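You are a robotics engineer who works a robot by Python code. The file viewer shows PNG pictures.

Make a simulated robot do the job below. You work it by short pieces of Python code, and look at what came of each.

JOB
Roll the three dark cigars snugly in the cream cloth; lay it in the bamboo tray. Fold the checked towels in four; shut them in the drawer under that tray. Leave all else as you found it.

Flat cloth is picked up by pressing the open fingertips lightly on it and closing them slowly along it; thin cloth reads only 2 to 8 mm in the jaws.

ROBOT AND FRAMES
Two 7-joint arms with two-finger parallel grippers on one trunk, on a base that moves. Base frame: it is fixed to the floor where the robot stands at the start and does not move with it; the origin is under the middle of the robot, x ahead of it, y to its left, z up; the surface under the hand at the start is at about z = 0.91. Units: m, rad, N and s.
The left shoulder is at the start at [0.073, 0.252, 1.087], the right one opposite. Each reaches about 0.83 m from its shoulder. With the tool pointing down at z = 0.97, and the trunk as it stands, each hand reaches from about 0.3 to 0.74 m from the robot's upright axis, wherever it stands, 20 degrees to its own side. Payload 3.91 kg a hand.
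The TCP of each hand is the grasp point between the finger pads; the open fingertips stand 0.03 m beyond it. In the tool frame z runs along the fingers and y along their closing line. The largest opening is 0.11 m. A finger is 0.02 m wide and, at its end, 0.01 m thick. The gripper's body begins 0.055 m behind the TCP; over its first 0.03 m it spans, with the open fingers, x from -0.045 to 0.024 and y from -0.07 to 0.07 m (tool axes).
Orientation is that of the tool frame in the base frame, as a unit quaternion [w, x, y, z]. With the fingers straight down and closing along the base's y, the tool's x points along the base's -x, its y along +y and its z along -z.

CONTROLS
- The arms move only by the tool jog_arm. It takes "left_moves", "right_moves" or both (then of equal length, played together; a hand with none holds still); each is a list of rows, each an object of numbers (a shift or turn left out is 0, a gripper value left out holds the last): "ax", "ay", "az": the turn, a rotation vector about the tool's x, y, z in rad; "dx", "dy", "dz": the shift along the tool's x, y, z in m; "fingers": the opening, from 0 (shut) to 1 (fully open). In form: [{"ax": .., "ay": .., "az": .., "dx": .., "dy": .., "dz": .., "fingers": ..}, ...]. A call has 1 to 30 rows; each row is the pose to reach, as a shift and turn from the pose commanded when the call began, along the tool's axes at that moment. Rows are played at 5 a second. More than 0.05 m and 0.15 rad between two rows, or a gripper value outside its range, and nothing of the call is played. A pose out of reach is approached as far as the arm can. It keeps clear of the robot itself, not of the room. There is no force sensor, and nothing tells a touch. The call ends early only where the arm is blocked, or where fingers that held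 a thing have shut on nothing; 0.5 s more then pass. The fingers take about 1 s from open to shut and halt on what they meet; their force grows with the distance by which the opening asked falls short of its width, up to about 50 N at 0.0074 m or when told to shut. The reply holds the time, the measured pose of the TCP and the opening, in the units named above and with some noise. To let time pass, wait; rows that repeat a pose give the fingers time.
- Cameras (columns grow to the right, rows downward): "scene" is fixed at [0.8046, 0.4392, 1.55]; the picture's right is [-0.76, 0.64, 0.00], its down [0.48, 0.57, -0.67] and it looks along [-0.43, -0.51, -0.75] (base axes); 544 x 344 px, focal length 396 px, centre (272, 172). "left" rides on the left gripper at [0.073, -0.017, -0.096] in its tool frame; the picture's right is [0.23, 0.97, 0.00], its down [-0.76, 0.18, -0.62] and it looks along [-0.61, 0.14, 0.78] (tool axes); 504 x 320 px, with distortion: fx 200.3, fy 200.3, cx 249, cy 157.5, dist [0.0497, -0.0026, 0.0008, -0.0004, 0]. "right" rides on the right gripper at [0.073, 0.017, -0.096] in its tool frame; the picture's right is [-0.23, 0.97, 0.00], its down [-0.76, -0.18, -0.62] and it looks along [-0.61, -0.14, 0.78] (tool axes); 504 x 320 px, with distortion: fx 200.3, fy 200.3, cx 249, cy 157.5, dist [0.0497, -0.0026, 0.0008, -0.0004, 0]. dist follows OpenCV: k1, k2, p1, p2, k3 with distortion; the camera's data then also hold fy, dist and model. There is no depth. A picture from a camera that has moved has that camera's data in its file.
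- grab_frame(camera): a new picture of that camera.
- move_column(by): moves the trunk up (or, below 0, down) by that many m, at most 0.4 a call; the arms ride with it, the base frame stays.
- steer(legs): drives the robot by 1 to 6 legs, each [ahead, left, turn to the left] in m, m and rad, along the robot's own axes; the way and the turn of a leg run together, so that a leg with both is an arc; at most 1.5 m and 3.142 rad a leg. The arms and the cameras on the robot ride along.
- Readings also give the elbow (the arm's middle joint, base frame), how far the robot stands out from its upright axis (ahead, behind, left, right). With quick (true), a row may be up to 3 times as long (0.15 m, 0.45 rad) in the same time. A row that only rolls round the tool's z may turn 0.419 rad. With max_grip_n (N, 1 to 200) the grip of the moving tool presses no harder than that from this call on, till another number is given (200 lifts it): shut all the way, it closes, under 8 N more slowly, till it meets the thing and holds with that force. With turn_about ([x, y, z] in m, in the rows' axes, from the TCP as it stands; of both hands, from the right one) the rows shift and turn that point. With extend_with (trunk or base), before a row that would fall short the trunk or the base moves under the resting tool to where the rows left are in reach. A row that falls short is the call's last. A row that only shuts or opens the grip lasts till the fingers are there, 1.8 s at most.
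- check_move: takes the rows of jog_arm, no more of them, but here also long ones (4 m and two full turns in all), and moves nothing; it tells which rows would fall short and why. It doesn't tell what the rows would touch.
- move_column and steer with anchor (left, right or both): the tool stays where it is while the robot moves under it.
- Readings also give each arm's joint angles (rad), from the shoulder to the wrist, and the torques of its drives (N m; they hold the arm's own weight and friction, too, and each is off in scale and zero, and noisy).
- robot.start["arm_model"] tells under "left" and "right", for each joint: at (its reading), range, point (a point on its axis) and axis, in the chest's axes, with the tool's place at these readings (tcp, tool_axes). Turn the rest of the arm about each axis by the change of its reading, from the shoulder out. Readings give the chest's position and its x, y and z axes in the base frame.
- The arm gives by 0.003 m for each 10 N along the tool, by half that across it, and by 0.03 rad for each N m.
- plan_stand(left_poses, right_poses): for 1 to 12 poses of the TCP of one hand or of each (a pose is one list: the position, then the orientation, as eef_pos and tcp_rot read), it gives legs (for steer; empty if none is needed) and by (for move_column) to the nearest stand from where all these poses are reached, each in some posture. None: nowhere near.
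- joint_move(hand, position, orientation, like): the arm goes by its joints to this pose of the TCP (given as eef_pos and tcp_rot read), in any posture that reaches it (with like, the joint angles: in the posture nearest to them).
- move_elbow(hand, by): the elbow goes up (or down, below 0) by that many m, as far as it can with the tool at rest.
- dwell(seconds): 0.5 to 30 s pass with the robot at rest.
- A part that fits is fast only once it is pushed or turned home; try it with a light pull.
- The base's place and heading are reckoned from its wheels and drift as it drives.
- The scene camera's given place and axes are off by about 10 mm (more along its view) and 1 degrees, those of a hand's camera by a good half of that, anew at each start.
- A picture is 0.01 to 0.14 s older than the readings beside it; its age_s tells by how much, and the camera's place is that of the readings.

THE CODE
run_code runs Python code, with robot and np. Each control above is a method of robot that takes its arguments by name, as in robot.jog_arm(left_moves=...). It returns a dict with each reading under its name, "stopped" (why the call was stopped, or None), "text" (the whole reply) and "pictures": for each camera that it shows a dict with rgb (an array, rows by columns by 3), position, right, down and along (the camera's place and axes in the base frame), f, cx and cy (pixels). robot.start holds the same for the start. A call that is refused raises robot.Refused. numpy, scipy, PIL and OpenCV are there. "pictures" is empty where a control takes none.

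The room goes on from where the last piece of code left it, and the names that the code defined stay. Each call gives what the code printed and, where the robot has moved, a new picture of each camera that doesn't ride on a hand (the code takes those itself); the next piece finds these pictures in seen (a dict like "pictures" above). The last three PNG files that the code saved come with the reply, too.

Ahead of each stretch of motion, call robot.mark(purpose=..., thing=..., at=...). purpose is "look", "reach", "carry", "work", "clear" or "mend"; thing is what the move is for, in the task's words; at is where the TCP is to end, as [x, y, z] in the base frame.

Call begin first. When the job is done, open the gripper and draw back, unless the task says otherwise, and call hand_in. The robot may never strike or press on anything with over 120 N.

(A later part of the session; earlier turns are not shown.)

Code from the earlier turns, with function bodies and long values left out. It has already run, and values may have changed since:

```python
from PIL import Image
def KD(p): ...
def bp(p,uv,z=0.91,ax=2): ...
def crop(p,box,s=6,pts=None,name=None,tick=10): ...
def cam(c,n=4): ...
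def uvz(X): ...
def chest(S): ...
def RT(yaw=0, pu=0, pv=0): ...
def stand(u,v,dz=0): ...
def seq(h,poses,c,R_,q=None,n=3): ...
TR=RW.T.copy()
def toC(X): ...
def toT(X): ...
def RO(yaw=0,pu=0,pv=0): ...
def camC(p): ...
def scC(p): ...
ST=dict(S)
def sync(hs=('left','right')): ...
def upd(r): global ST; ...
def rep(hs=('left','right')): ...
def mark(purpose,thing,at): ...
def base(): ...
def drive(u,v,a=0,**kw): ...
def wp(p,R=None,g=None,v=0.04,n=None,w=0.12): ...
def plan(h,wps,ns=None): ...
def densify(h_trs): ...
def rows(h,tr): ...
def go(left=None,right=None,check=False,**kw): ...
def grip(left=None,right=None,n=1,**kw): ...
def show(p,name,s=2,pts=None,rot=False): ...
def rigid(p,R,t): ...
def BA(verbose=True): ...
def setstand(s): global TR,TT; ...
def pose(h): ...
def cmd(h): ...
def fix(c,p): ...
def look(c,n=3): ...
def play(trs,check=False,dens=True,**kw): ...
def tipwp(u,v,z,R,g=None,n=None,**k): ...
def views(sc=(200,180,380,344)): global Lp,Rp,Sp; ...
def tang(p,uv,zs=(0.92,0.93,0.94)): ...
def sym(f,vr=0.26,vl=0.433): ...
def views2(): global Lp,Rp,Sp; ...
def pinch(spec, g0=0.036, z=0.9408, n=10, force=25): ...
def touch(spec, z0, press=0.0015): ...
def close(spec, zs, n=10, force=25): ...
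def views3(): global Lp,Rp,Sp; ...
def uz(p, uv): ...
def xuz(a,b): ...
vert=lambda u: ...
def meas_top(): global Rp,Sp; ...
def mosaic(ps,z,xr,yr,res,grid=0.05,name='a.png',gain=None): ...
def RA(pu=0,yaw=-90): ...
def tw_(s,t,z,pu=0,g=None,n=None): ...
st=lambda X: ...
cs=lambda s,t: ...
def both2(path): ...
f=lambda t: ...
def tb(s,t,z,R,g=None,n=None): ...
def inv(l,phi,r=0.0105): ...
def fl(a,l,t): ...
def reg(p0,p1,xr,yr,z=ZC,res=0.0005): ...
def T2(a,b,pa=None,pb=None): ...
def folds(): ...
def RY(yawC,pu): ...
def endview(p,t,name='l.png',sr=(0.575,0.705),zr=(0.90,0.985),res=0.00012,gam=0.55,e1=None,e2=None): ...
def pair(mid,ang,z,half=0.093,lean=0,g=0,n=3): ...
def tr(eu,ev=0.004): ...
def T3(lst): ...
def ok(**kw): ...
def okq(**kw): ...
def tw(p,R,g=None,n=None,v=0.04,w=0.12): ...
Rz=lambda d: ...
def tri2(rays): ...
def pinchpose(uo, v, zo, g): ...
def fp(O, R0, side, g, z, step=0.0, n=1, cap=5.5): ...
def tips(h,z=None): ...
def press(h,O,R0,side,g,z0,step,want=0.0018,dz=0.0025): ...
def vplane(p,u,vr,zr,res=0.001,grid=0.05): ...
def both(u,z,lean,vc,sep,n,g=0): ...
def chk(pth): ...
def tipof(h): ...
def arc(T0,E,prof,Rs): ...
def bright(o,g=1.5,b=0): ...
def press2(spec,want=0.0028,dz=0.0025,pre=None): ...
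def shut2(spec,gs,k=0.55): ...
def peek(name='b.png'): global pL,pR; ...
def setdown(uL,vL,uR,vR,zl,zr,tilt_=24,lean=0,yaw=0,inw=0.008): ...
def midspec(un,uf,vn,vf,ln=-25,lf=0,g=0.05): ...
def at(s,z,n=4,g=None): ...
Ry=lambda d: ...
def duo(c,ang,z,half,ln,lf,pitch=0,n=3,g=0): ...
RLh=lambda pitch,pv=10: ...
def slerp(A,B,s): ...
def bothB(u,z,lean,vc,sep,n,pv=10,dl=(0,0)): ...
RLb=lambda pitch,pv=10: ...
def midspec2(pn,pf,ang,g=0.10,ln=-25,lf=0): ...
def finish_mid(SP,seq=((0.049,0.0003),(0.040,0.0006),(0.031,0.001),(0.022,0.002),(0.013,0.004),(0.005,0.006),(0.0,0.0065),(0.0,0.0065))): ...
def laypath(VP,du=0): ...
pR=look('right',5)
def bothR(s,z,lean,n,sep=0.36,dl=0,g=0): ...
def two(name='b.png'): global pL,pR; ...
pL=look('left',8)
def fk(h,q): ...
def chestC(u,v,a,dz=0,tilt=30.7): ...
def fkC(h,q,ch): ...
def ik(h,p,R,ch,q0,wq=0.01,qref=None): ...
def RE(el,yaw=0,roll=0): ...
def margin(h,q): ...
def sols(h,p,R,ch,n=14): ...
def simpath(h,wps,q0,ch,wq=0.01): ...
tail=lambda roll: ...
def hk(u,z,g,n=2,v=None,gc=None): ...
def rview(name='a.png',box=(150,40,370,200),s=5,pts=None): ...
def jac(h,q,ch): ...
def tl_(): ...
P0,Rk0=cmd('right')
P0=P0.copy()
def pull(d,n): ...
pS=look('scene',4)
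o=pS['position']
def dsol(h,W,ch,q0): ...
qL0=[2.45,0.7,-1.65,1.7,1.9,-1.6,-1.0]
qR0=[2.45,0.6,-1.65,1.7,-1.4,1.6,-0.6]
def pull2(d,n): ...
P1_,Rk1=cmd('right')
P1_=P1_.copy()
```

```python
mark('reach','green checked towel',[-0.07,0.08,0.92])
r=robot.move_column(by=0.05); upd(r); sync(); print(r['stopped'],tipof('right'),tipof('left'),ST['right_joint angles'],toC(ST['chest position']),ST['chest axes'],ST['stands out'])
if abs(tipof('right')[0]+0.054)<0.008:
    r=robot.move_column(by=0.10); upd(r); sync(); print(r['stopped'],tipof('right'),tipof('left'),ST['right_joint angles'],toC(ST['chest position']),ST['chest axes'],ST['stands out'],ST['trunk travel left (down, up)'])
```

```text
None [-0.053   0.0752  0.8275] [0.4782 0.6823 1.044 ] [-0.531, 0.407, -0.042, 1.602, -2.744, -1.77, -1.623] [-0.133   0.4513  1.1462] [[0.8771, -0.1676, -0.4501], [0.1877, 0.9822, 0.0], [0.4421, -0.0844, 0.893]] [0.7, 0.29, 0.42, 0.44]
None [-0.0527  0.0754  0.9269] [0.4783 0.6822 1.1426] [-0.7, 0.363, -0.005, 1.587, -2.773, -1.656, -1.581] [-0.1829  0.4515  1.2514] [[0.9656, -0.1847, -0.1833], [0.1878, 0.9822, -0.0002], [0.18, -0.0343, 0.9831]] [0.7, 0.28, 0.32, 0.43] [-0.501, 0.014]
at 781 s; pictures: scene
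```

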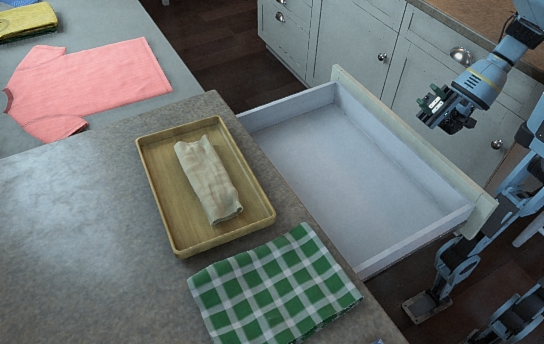

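```python
def chestNow(): return toC(ST['chest position']), TR@np.array(ST['chest axes']).T
LN={'left':-12,'right':12}
def RP(h,pitch,psi=0): return Rz(psi)@Ry(pitch)@Rz(-90)@RO(0,LN[h],0)
def ft(h,u,v,z,pitch,g,n=1,gc=None):
    R=RP(h,pitch); gg=g if gc is None else gc
    return tw(np.array([u,v,z+0.01*abs(R[2,0])])-gg/2*R[:,1],R,g,n=n)
def pair(u,vc,z,pitch,n,half=0.069,g=0):
    return tw([u,vc+half,z],RP('left',pitch),g,n=n),tw([u,vc-half,z],RP('right',pitch),g,n=n)
VG={'left':0.410,'right':0.272}
Rp=[tw([0.10,0.10,0.965],RE(8,0,90),0.045,n=6),tw([0.28,0.19,0.985],RE(-40,0,90),0.06,n=7),ft('right',0.455,VG['right'],0.965,-18,0.08,7)]
Lp=[tw([0.47,0.62,1.11],Rz(-30)@RO(0,-6,0),0.08,n=6),tw([0.44,0.50,1.03],Ry(-10)@Rz(-65)@RO(0,-10,0),0.08,n=7),ft('left',0.455,VG['left'],0.965,-18,0.08,7)]
print(okq(left=Lp,right=Rp))
grab=[tuple(ft(h,u,VG[h],0.915,p,g,2) for h in ('left','right')) for u,p,g in ((0.458,-18,0.08),(0.403,-45,0.0))]
VD=0.21
lay=[pair(0.42,0.34,1.04,-40,3),pair(0.37,0.30,1.14,-30,3),pair(0.365,VD,1.05,-22,3),pair(0.375,VD,0.985,-22,2),pair(0.33,VD,0.935,-22,2),pair(0.26,VD,0.865,-26,2),pair(0.18,VD,0.79,-32,3)]
seq=list(zip(Lp,Rp))+grab+lay
print(chk(seq))
ch=chestNow()
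for h,i in (('left',0),('right',1)):
    out=simpath(h,[s[i] for s in seq],ST[h+'_joint angles'],ch)
    for q,e,pts in out[::4]+[out[-1]]: print(h,np.round(q,2),round(e,3),np.round(pts[3],2))
```

```text
right hand would fall short: row 11, 12, 13, 14, 15, 16, 17, 18, 19, 20 (row 11: the arm would meet the robot's body; short by 0.02 m and 0.087 rad; another posture of the arm reaches the last pose; with extend_with the robot looks for a place from which the r
right hand would fall short: row 7, 8, 9, 10, 11, 12, 13, 14, 15, 16, 17, 18, 19, 20, 21, 22, 23, 24, 25, 26 (row 7: the arm would meet the robot's body; short by 0.021 m and 0.087 rad; another posture of the arm reaches the last pose; with extend_with the rob
left [ 1.78  0.07 -0.62  0.39  0.66 -1.85  0.01] 0.0 [0.17 0.71 1.28]
left [ 1.65  0.08 -0.63  0.64  0.71 -1.88 -0.13] 0.0 [0.17 0.71 1.24]
left [ 1.49  0.08 -0.67  0.93  0.74 -1.83 -0.28] 0.0 [0.16 0.71 1.18]
left [ 1.34  0.06 -0.75  1.11  0.75 -1.7  -0.46] 0.0 [0.15 0.7  1.13]
left [ 1.29 -0.02 -0.86  1.12  0.71 -1.58 -0.61] 0.0 [0.14 0.68 1.12]
left [ 1.21 -0.04 -0.94  1.05  0.68 -1.4  -0.78] 0.0 [0.13 0.67 1.09]
left [ 1.04  0.1  -1.05  1.48  0.25 -1.27 -0.56] 0.0 [0.1  0.71 1.04]
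left [ 1.36 -0.04 -0.87  1.5   0.57 -1.73 -0.6 ] 0.0 [0.15 0.67 1.14]
left [ 1.37 -0.34 -0.92  1.03  0.57 -1.59 -0.58] 0.0 [0.13 0.57 1.15]
left [ 1.14 -0.27 -1.05  1.14  0.47 -1.47 -0.51] 0.0 [0.1  0.59 1.08]
left [ 0.8  -0.15 -1.36  1.43  0.1  -1.39 -0.21] 0.0 [0.03 0.63 0.99]
left [ 0.74 -0.14 -1.42  1.44  0.01 -1.37 -0.15] 0.0 [0.01 0.63 0.97]
right [-0.74  0.39  0.    1.7  -2.75 -1.48 -1.62] 0.0 [-0.39  0.07  1.04]
right [-0.83  0.41  0.11  2.15 -2.57 -0.7  -1.79] 0.0 [-0.4   0.06  1.06]
right [-0.44  0.04  0.26  2.48 -2.7   0.54 -1.81] 0.0 [-0.33  0.18  0.96]
right [ 0.92  1.09 -1.1   2.36 -2.84  1.3  -0.3 ] 0.007 [-0.03 -0.08  1.13]
right [ 1.17  0.75 -1.06  1.84 -2.33  1.32 -0.63] 0.0 [ 0.06 -0.01  1.11]
right [ 1.22  0.55 -1.05  1.4  -2.09  1.32 -0.9 ] 0.0 [0.1  0.05 1.11]
right [ 1.01  0.7  -1.01  1.78 -2.57  1.06 -0.67] 0.0 [0.05 0.   1.08]
right [ 1.36  0.74 -0.87  1.86 -2.09  1.53 -0.74] 0.0 [ 0.09 -0.01  1.16]
right [ 1.21  0.94 -0.81  1.74 -1.89  1.48 -0.98] 0.0 [ 0.03 -0.06  1.15]
right [ 0.96  1.01 -0.87  1.82 -2.02  1.22 -0.95] 0.0 [-0.01 -0.07  1.12]
right [ 0.44  1.2  -0.93  2.09 -2.58  0.75 -0.58] 0.0 [-0.11 -0.1   1.12]
right [ 0.31  1.21 -0.91  2.09 -2.76  0.69 -0.48] 0.0 [-0.13 -0.1   1.11]
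at 781 s; pictures: scene
```

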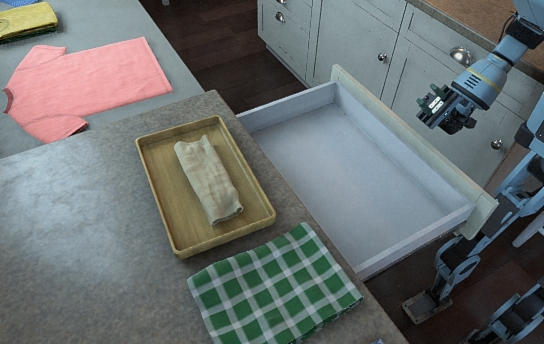

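```python
q0=np.array(ST['right_joint angles'])
for tgt in (ft('right',0.455,VG['right'],0.975,-18,0.08,7),):
    qh,e=ik('right',tgt['p'],tgt['R'],ch,np.array([1.3,0.6,-1.15,1.4,-1.95,1.35,-0.9]),0.01); print(np.round(qh,2),e)
    for s in np.linspace(0,1,11):
        P,Q,pts=fkC('right',q0+(qh-q0)*s,ch); print(round(s,1),np.round(P+0.03*Q[:,2],3),np.round(Q[:,2],2),'elb',np.round(pts[3],2),'wr',np.round(pts[5],2))
for v1,v2,y1,y2 in ((0.02,0.12,10,30),(0.05,0.15,20,45),(-0.02,0.08,0,20),(0.05,0.2,0,35)):
    Rp=[tw([0.13,v1,0.965],RE(8,y1,90),0.045,n=6),tw([0.33,v2,0.985],RE(-35,y2,90+y2*0.6),0.06,n=7),ft('right',0.455,VG['right'],0.965,-18,0.08,7)]
    print(v1,v2,y1,y2,okq(right=Rp))
```

```text
[ 1.33  0.59 -1.14  1.45 -2.    1.33 -0.85] 8.197084540728975e-06
0.0 [-0.052  0.073  0.93 ] [ 0.71 -0.01  0.71] elb [-0.38  0.08  1.03] wr [-0.21  0.07  0.77]
0.1 [0.054 0.093 0.894] [ 0.81 -0.03  0.59] elb [-0.33  0.08  0.99] wr [-0.12  0.1   0.76]
0.2 [0.156 0.128 0.87 ] [0.89 0.01 0.45] elb [-0.28  0.07  0.96] wr [-0.04  0.12  0.77]
0.3 [0.245 0.175 0.858] [0.94 0.12 0.3 ] elb [-0.22  0.07  0.95] wr [0.04 0.15 0.79]
0.4 [0.318 0.229 0.857] [0.95 0.27 0.14] elb [-0.16  0.07  0.94] wr [0.11 0.17 0.82]
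0.5 [0.371 0.28  0.862] [ 0.91  0.42 -0.03] elb [-0.1   0.06  0.95] wr [0.17 0.19 0.87]
0.6 [0.405 0.32  0.871] [ 0.81  0.54 -0.22] elb [-0.04  0.06  0.97] wr [0.23 0.2  0.92]
0.7 [0.423 0.342 0.883] [ 0.69  0.58 -0.42] elb [0.01 0.05 1.  ] wr [0.27 0.21 0.98]
0.8 [0.429 0.34  0.9  ] [ 0.56  0.54 -0.63] elb [0.05 0.05 1.04] wr [0.31 0.22 1.04]
0.9 [0.427 0.316 0.925] [ 0.43  0.41 -0.81] elb [0.08 0.04 1.09] wr [0.33 0.23 1.1 ]
1.0 [0.417 0.272 0.965] [ 0.3   0.21 -0.93] elb [0.11 0.04 1.14] wr [0.35 0.23 1.17]
0.02 0.12 10 30 OK
0.05 0.15 20 45 right hand would fall short: row 17, 18, 19, 20 (row 17: joint 2 at its end (1 is at the shoulder); short by 0.02 m and 0.07 rad; another posture of the arm reaches the last pose; with extend_with the robot looks for a place from which the rows are in reach)
-0.02 0.08 0 20 OK
0.05 0.2 0 35 OK
at 781 s; pictures: scene
```

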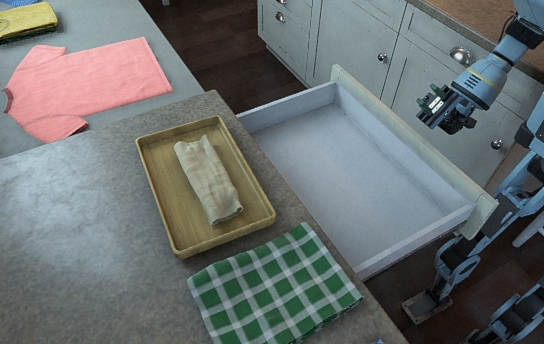

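```python
DU=0.0   # told-frame u of the drawer's outer face
def boxd(X,lo,hi): return np.linalg.norm(np.maximum(np.maximum(np.array(lo)-X,X-np.array(hi)),0),axis=-1)
def obst():
    return {'front':([DU,-0.215,0.72],[DU+0.022,0.385,0.873]),'sideL':([DU,0.327,0.74],[0.42,0.345,0.84]),'sideR':([DU,-0.19,0.74],[0.42,-0.168,0.84]),'counter':([0.402,-0.23,0.872],[1.05,2,0.912]),'tray':([0.455,-0.115,0.9],[0.67,0.215,0.936])}
def handpts(h,P,R):
    s=1 if h=='right' else -1
    L=[[x,y,z] for x in (-0.045,-0.01,0.024) for y in (-0.07,-0.035,0,0.035,0.07) for z in (-0.055,-0.085)]+[[x,y,-0.12] for x in (-0.05,0.035) for y in (-0.065,0,0.065)]+[[0.073+a,0.017*s+b,-0.096+c] for a in (-0.022,0.025) for b in (-0.025,0.025) for c in (-0.025,0.008)]
    return P+np.array(L)@R.T
def clear(h,wps,ch=None,show_=True):
    ch=ch or chestNow(); tr,_=plan(h,wps); q=np.array(ST[h+'_joint angles']); best={}
    for k,(p,R,g) in enumerate(tr):
        q,e=ik(h,p,R,ch,q,0.01); _,_,pts=fkC(h,q,ch)
        arm=np.array([pts[3]+(pts[5]-pts[3])*t for t in np.linspace(0,1,7)]+[p-0.15*R[:,2]]); rad=np.array([.07,.06,.06,.075,.085,.08,.065,.05])
        for nm,(lo,hi) in obst().items():
            for part,d in (('hand',boxd(handpts(h,p,R),lo,hi).min()),('arm',(boxd(arm,lo,hi)-rad).min())):
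                if d<best.get((nm,part),(9,0))[0]: best[(nm,part)]=(round(float(d),3),k)
    print(h,len(tr),{k:v for k,v in best.items() if v[0]<0.06})
Rp=[tw([0.0,0.05,1.0],RE(28,3,90),0.04,n=4),tw([0.14,0.02,1.02],RE(4,10,90),0.045,n=5),tw([0.33,0.12,1.01],RE(-35,30,108),0.06,n=7),ft('right',0.455,VG['right'],0.965,-18,0.08,7)]
Lp=[tw([0.476,0.66,1.13],Rz(-15)@RO(0,-5,0),0.08,n=4),tw([0.465,0.60,1.10],Rz(-35)@RO(0,-7,0),0.08,n=5),tw([0.44,0.50,1.03],Ry(-10)@Rz(-65)@RO(0,-10,0),0.08,n=7),ft('left',0.455,VG['left'],0.965,-18,0.08,7)]
seq=list(zip(Lp,Rp))+grab+lay
print(okq(left=Lp,right=Rp)); print(chk(seq))
clear('right',[b for a,b in seq]); clear('left',[a for a,b in seq])
```

```text
OK
OK
right 45 {('front', 'hand'): (0.025, 44), ('front', 'arm'): (0.03, 44), ('tray', 'hand'): (0.055, 24)}
left 45 {('front', 'hand'): (0.025, 44), ('front', 'arm'): (0.026, 44), ('sideL', 'hand'): (0.004, 44), ('sideL', 'arm'): (0.05, 44)}
at 781 s; pictures: scene
```

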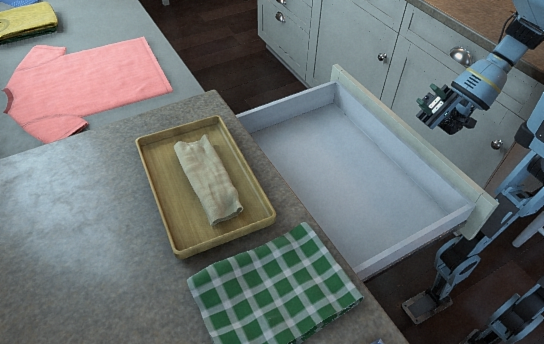

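```python
mark('reach','green checked towel',[0.42,0.41,0.98])
go(left=Lp,right=Rp)
print(ST['right_joint angles'],ST['left_joint angles'])
def two2(name='b.png',box=(120,10,400,220),s=4):
    global pL,pR
    pL=look('left'); pR=look('right')
    o=[np.rot90(bright(crop(p,box,s),g),1) for p,g in ((pL,1.15),(pR,1.45))]
    Image.fromarray(np.concatenate(o,1)).save(name)
two2()
mosaic([pL,pR],0.916,(0.36,0.72),(0.20,0.50),0.0004,0.02,'a.png',gain=[1.15,1.45])
```

```text
[1.093, 0.443, -0.719, 1.445, -2.276, 1.552, -1.0] [1.237, -0.033, -0.908, 1.098, 0.688, -1.47, -0.773]
at 786 s; pictures: scene, b.png, a.png
```

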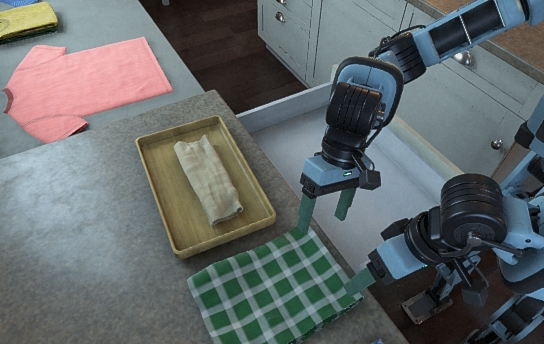

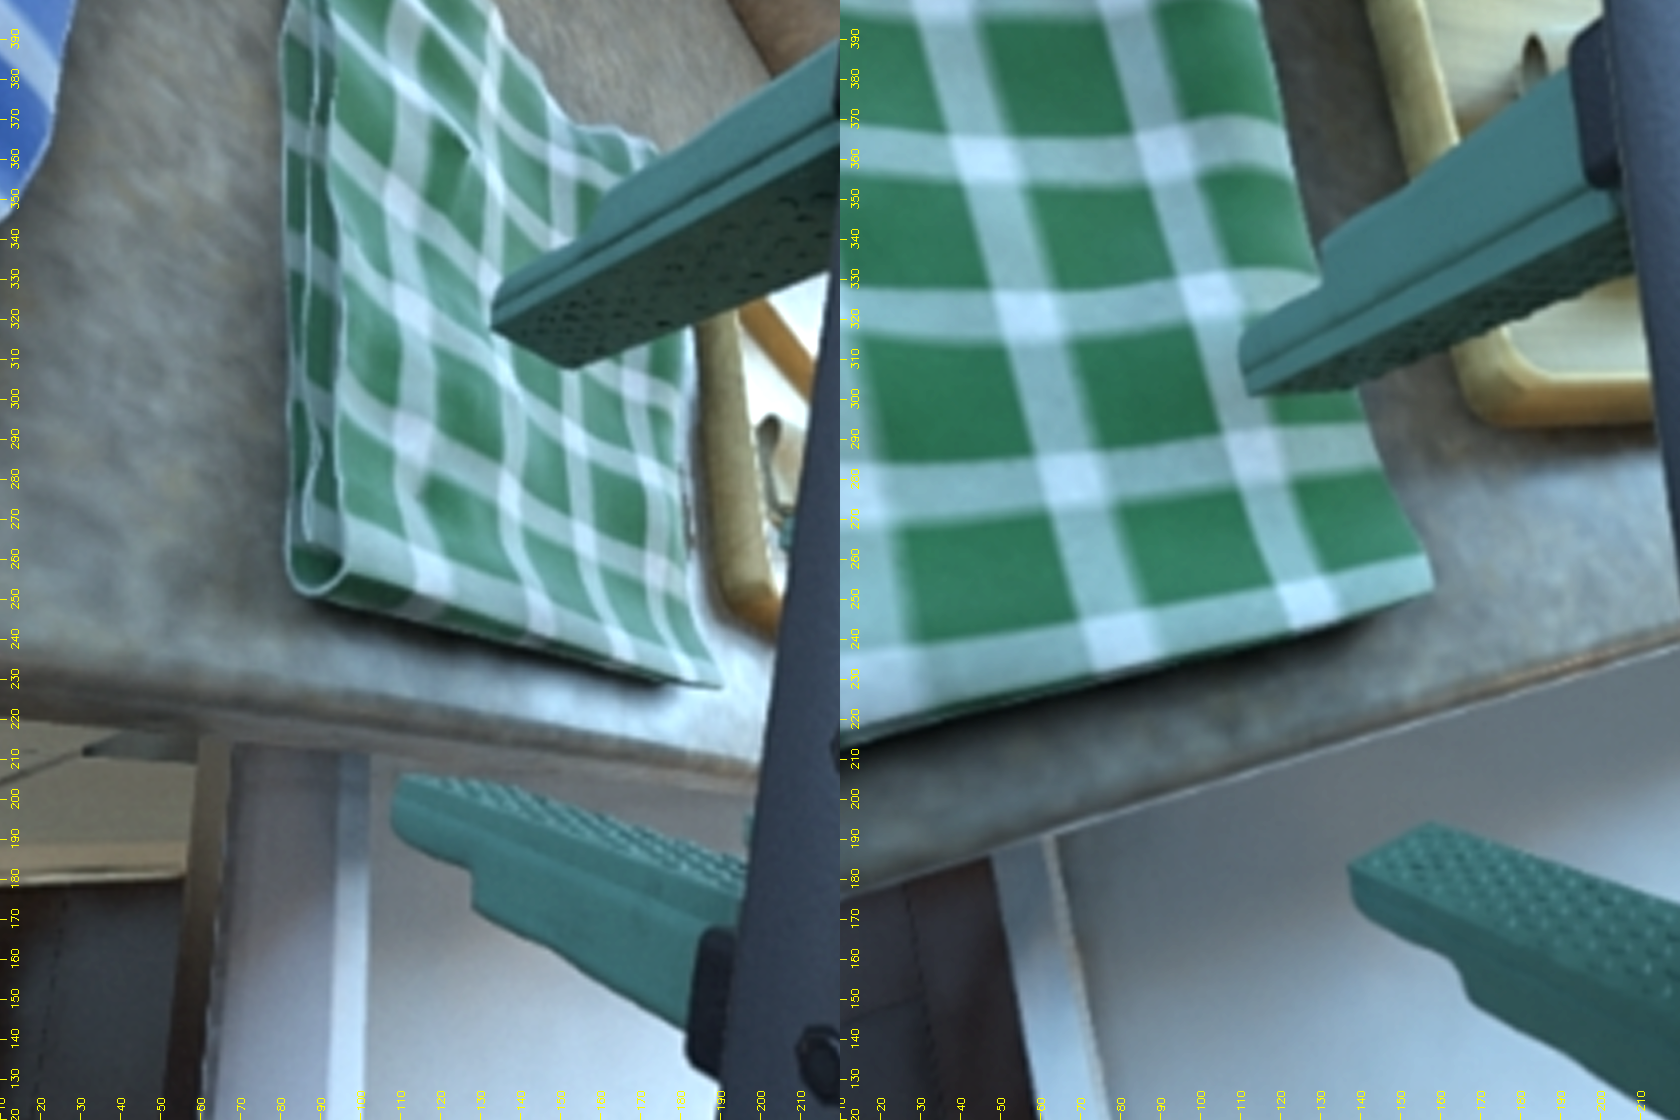

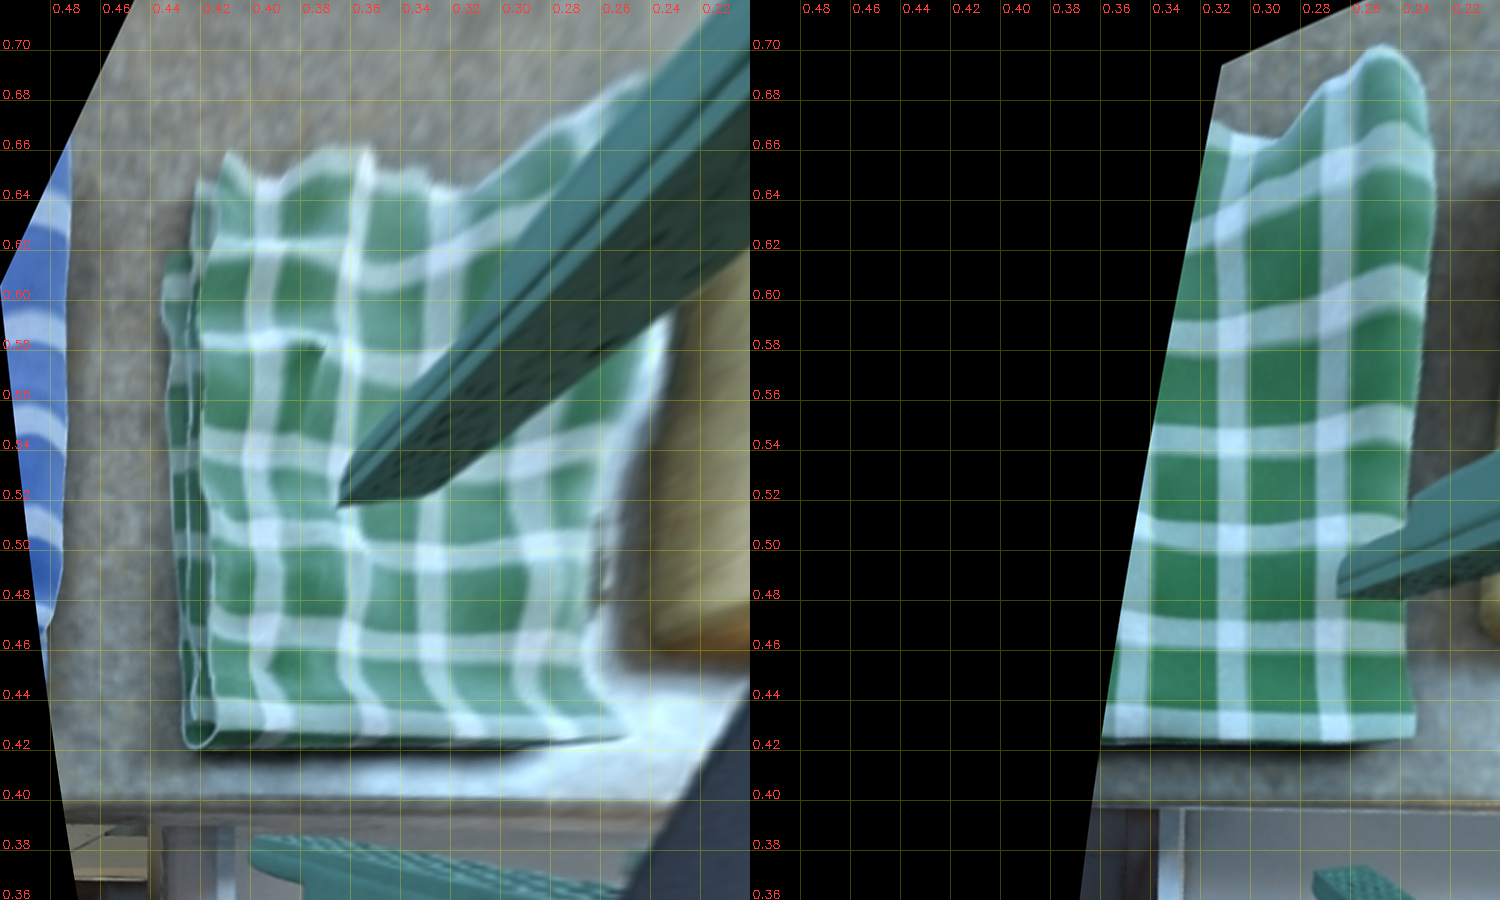

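```python
VG={'left':0.405,'right':0.267}
def pressF(U,V,pitch,g,z0,want=0.0025,dz=0.002):
    z=dict(z0); todo=list(z); first=True; Z={}
    for k in range(7):
        go(**{h:([ft(h,U[h],V[h],z[h]+0.008,pitch,g,2)] if first else [])+[ft(h,U[h],V[h],z[h],pitch,g,2 if first else 1)] for h in todo}); first=False
        for h in list(todo):
            e=pose(h)[0][2]-cmd(h)[0][2]; print(h,'z %.4f give %.1f'%(z[h],e*1000))
            if e>0.0013: Z[h]=z[h]+e-want; todo.remove(h)
            else: z[h]-=dz
        if not todo: return Z
    raise RuntimeError('no contact')
print([(pose(h)[0]-cmd(h)[0])*1000 for h in VG])
mark('work','green checked towel (draw its fold over the edge)',[0.41,0.405,0.93])
UG={'left':0.452,'right':0.452}
ZG=pressF(UG,VG,-18,0.08,{'left':0.915,'right':0.916}); print(ZG)
pS0=look('scene',4)
two2()
```

```text
[array([1.6777, 1.0929, 2.4386]), array([-1.3324,  1.1024,  2.2005])]
left z 0.9150 give 2.2
right z 0.9160 give 1.8
{'left': np.float64(0.9147385857961974), 'right': np.float64(0.9153004783335571)}
at 788 s; pictures: scene, b.png
```

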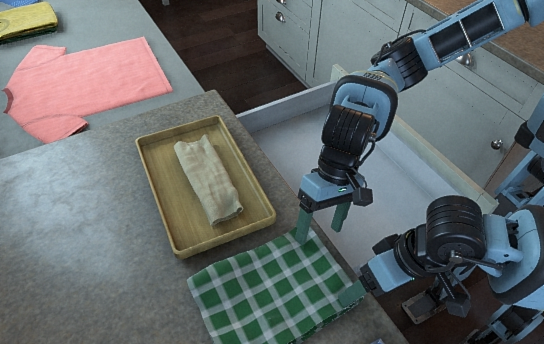

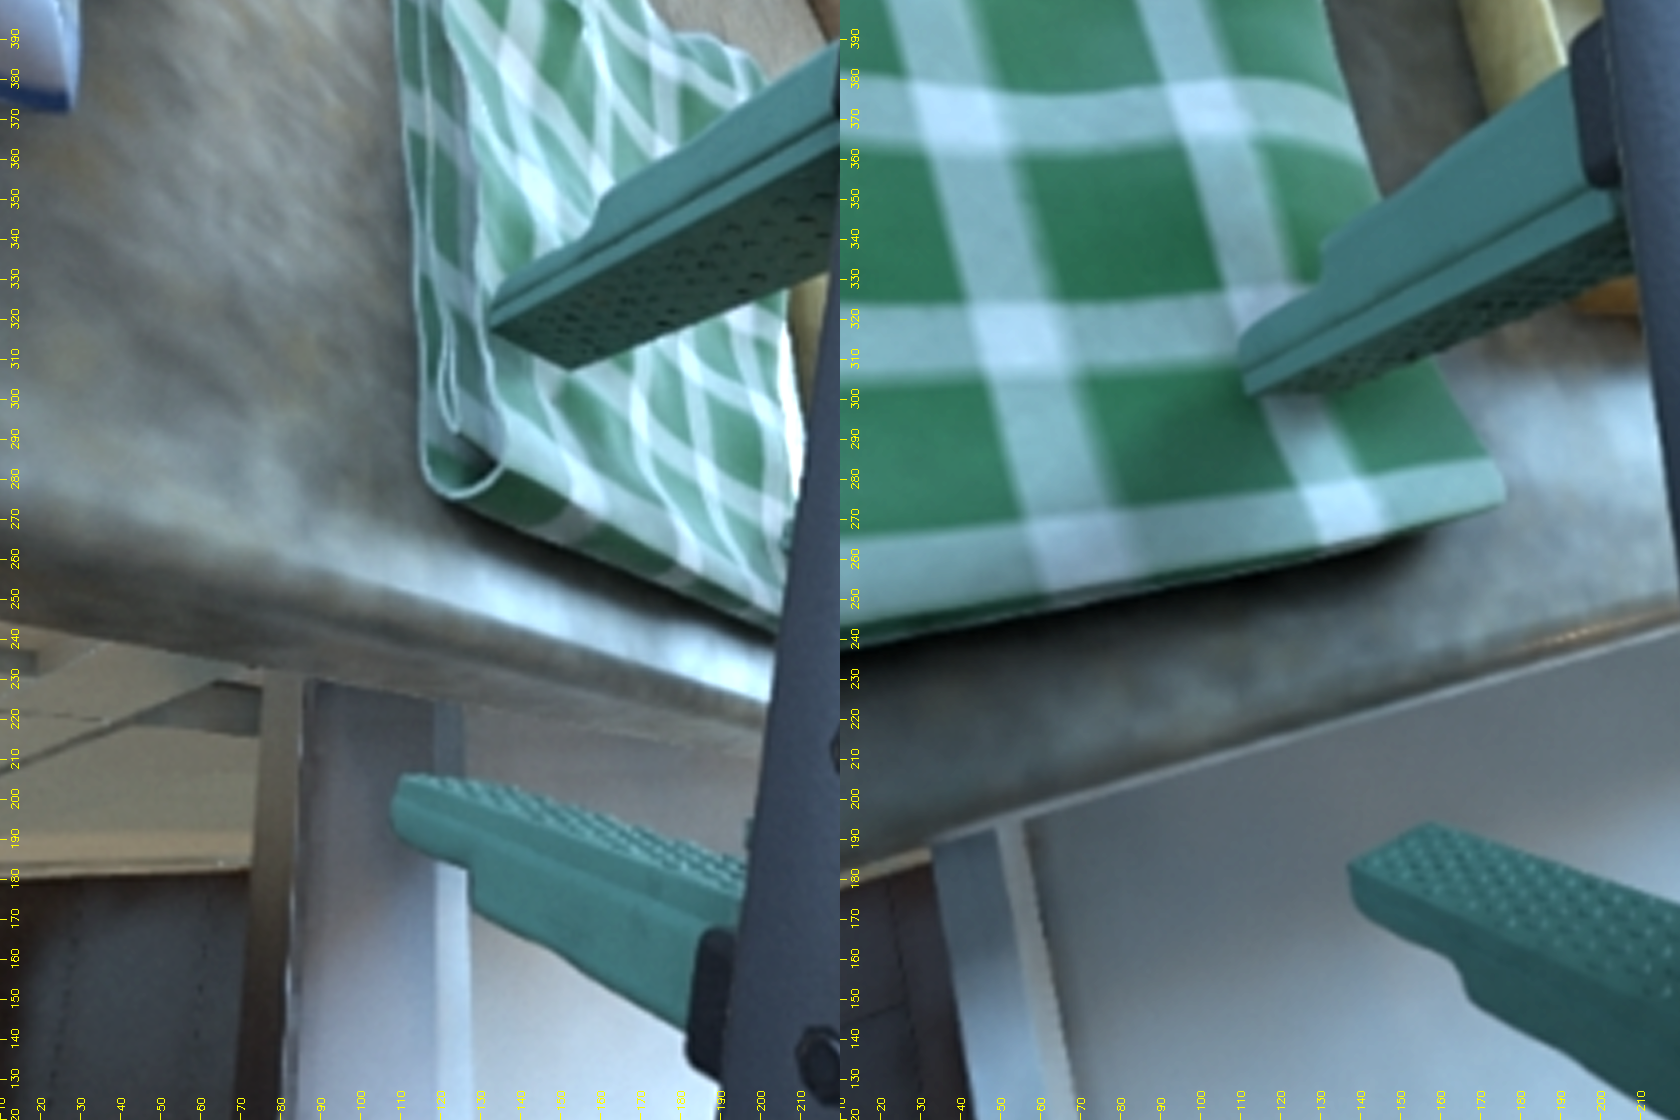

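```python
sync()
def pressF(U,V,pitch,g,z0,want=0.0025,dz=0.002,pre=True):
    z=dict(z0); todo=list(z); first=pre; Z={}
    for k in range(7):
        go(**{h:([ft(h,U[h],V[h],z[h]+0.008,pitch,g,2)] if first else [])+[ft(h,U[h],V[h],z[h],pitch,g,2 if first else 1)] for h in todo}); first=False
        for h in list(todo):
            e=pose(h)[0][2]-cmd(h)[0][2]; print(h,'z %.4f give %.1f'%(z[h],e*1000),np.round((pose(h)[0]-cmd(h)[0])*1000,1),ST[h+'_joint torques'])
            if e>0.0013: Z[h]=z[h]+e-want; todo.remove(h)
            else: z[h]-=dz
        if not todo: return Z
    raise RuntimeError('no contact')
print(ST['left_joint torques'],ST['right_joint torques'])
ZG=pressF(UG,VG,-18,0.08,{'left':0.9135,'right':0.9135},pre=False); print(ZG)
two2()
```

```text
[19.37, -4.57, 4.55, 5.95, -0.18, 0.49, 0.01] [17.79, 1.9, 5.18, 4.84, 0.0, -0.21, 0.04]
left z 0.9135 give -0.3 [-0.5  0.1 -0.3] [19.36, -4.82, 4.53, 5.67, -0.11, 0.46, -0.03]
right z 0.9135 give 0.4 [-0.1  0.2  0.4] [17.21, 1.71, 5.99, 4.93, -0.12, -0.14, 0.11]
left z 0.9115 give -0.3 [-0.9  0.1 -0.3] [18.95, -4.42, 4.61, 6.37, -0.24, 0.51, 0.05]
right z 0.9115 give 1.9 [-0.2  0.5  1.9] [16.19, 2.2, 5.24, 3.18, 0.18, 0.0, 0.06]
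left z 0.9095 give -0.1 [-1.   0.1 -0.1] [19.04, -3.93, 4.37, 6.47, -0.19, 0.41, 0.03]
left z 0.9075 give 0.5 [-0.6 -0.5  0.5] [18.21, -4.32, 4.11, 6.02, -0.16, 0.37, 0.06]
left z 0.9055 give 1.7 [-0.6 -0.4  1.7] [16.47, -3.65, 3.48, 5.11, 0.03, 0.28, 0.07]
{'right': np.float64(0.9109004783335571), 'left': np.float64(0.9047385857961974)}
at 791 s; pictures: scene, b.png
```

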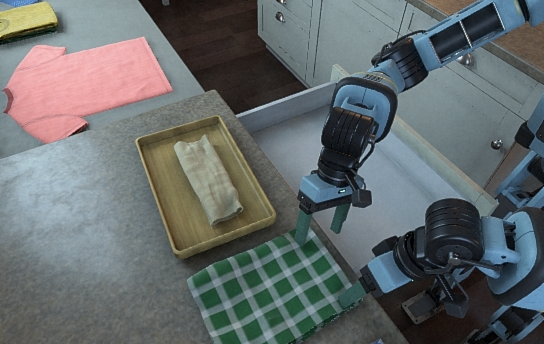

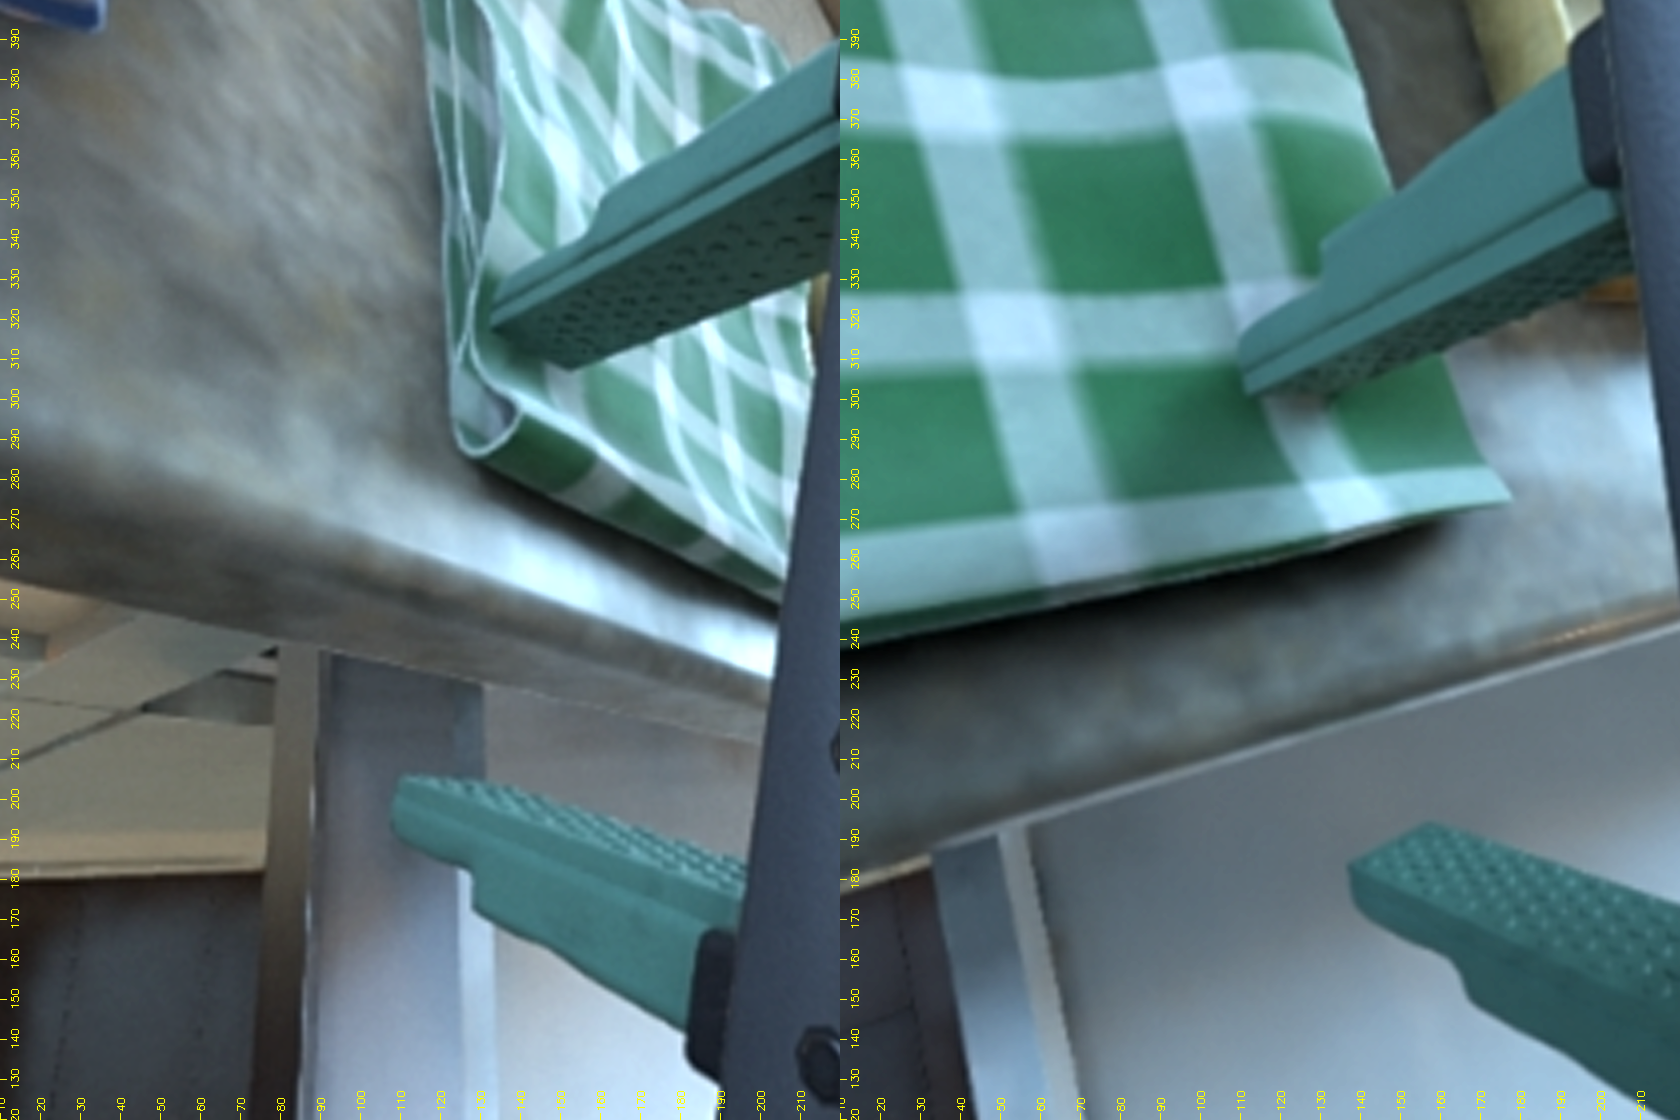

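```python
ZG={'left':0.9052,'right':0.9113}
go(**{h:[ft(h,u,VG[h],ZG[h],p,g,1) for u,p,g in ((0.447,-19,0.078),(0.442,-20.5,0.076),(0.437,-22,0.073),(0.432,-24,0.070))] for h in VG})
for h in VG: print(h,np.round((pose(h)[0]-cmd(h)[0])*1000,1),ST[h+'_finger_gap'])
two2()
pS=look('scene',4); mosaic([pS0,pS],0.916,(0.36,0.72),(0.20,0.50),0.0005,0.02,'a.png')
```

```text
left [-0.4 -0.3  1.9] 0.0705
right [0.2 0.1 1.9] 0.0696
at 792 s; pictures: scene, b.png, a.png
```

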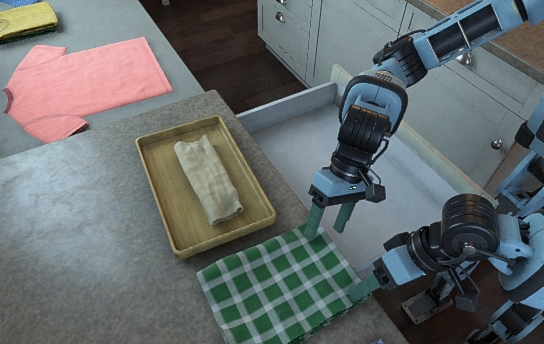

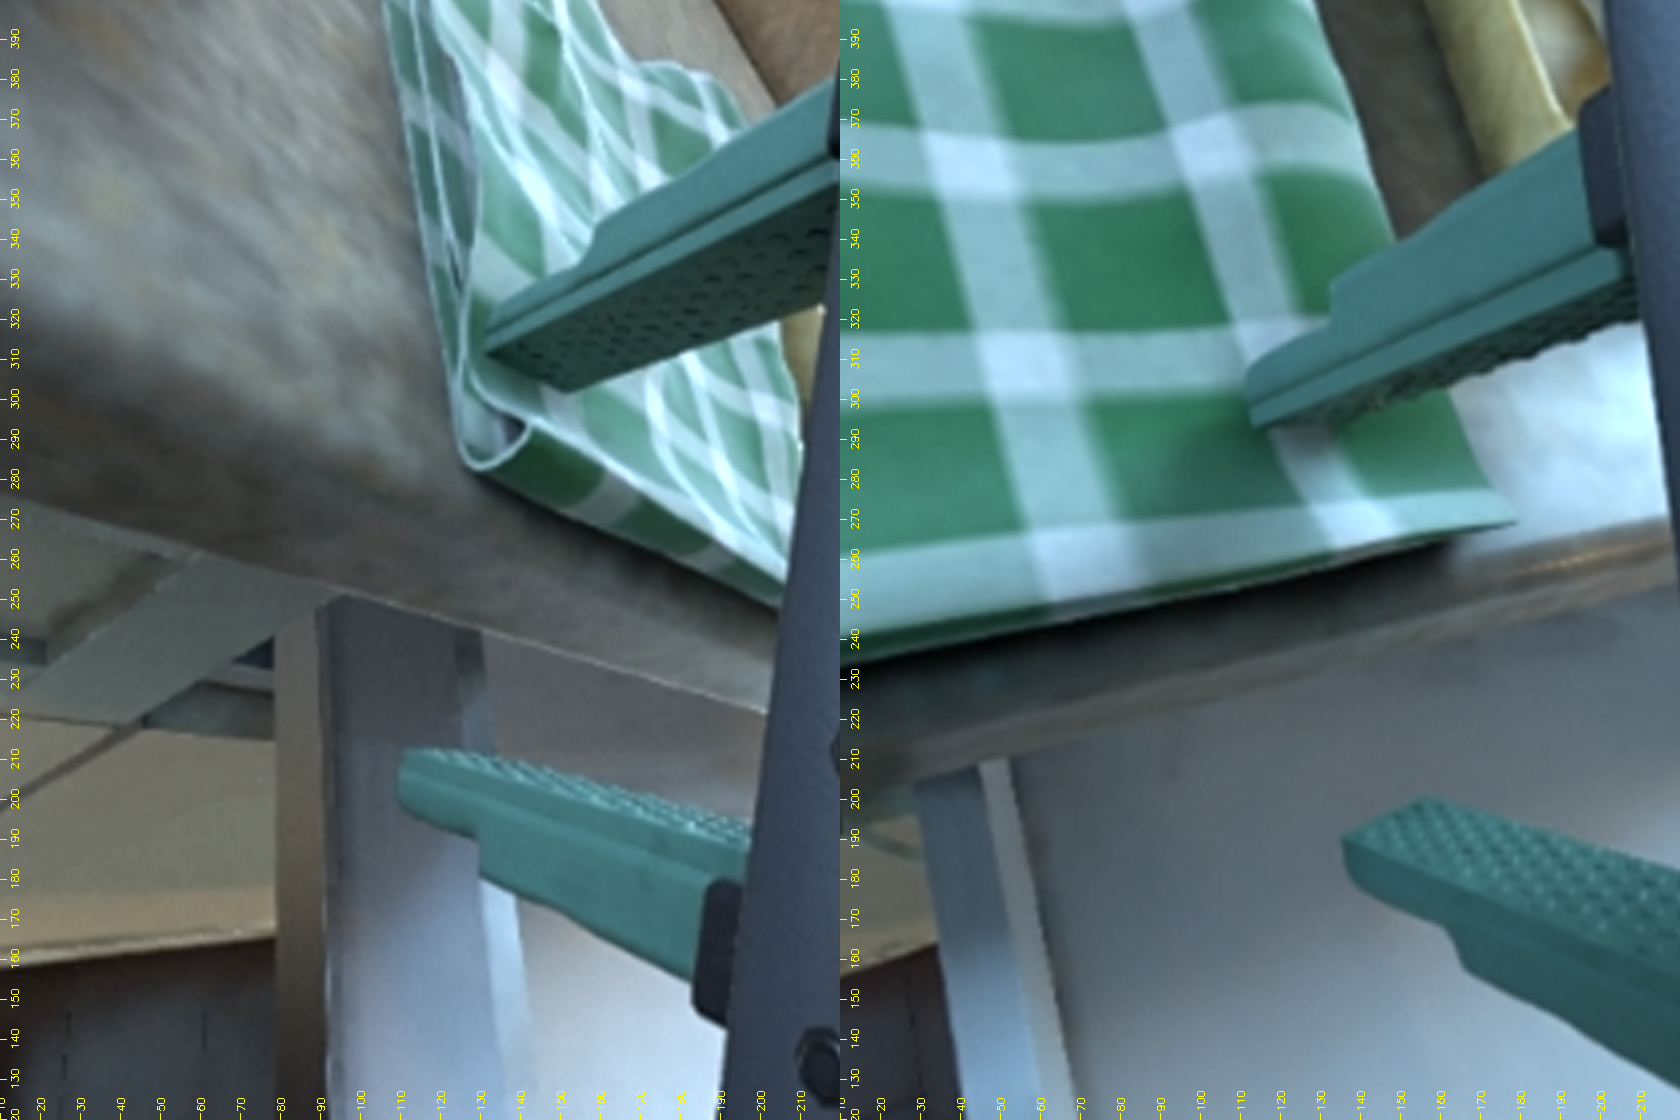

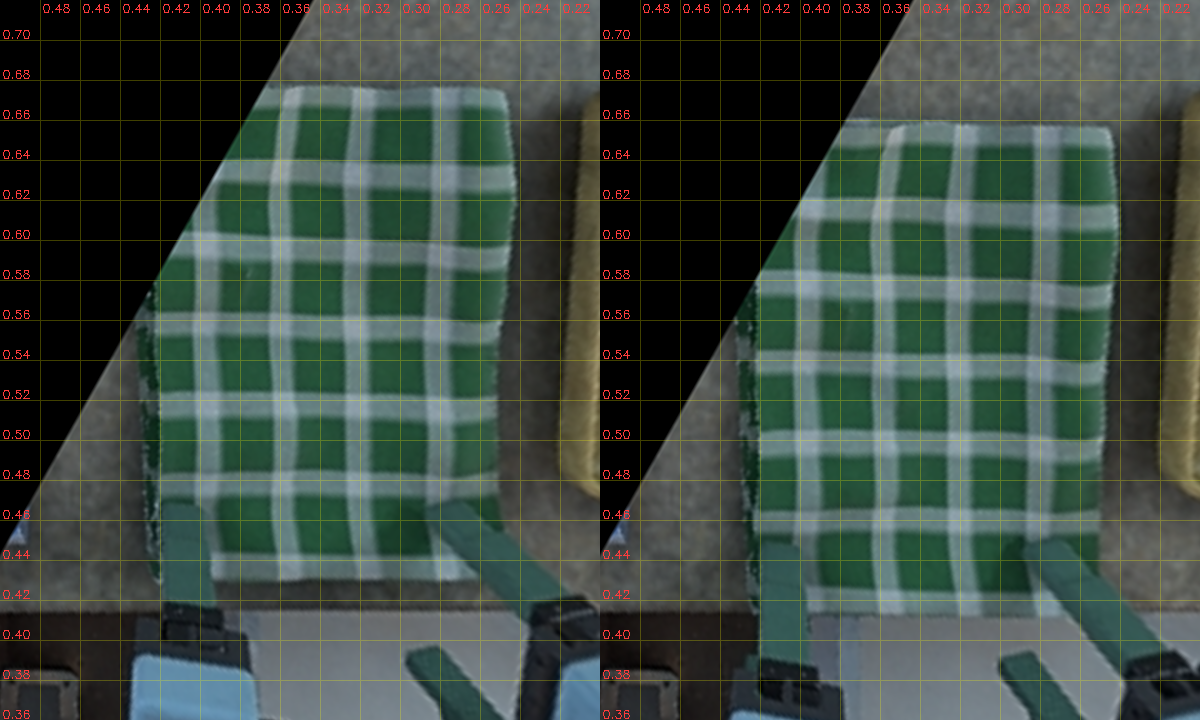

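```python
steps=((0.426,-27,0.066,0),(0.420,-30,0.061,0),(0.414,-33,0.055,0),(0.408,-36,0.048,0),(0.403,-39,0.040,0),(0.400,-41,0.031,0),(0.398,-42,0.022,0.0005),(0.397,-42,0.013,0.0015))
W={h:[ft(h,u,VG[h],ZG[h]+dz,p,g,1) for u,p,g,dz in steps]+[ft(h,0.396,VG[h],ZG[h]+0.003,-42,0,2,gc=0.005),ft(h,0.396,VG[h],ZG[h]+0.004,-42,0,1,gc=0.005)] for h in VG}
go(**W,max_grip_n=25)
for h in VG: print(h,np.round((pose(h)[0]-cmd(h)[0])*1000,1),ST[h+'_finger_gap'])
two2()
```

```text
left [ 0.1 -0.   2.4] 0.0058
right [0.6 0.1 2.3] 0.0049
at 795 s; pictures: scene, b.png
```

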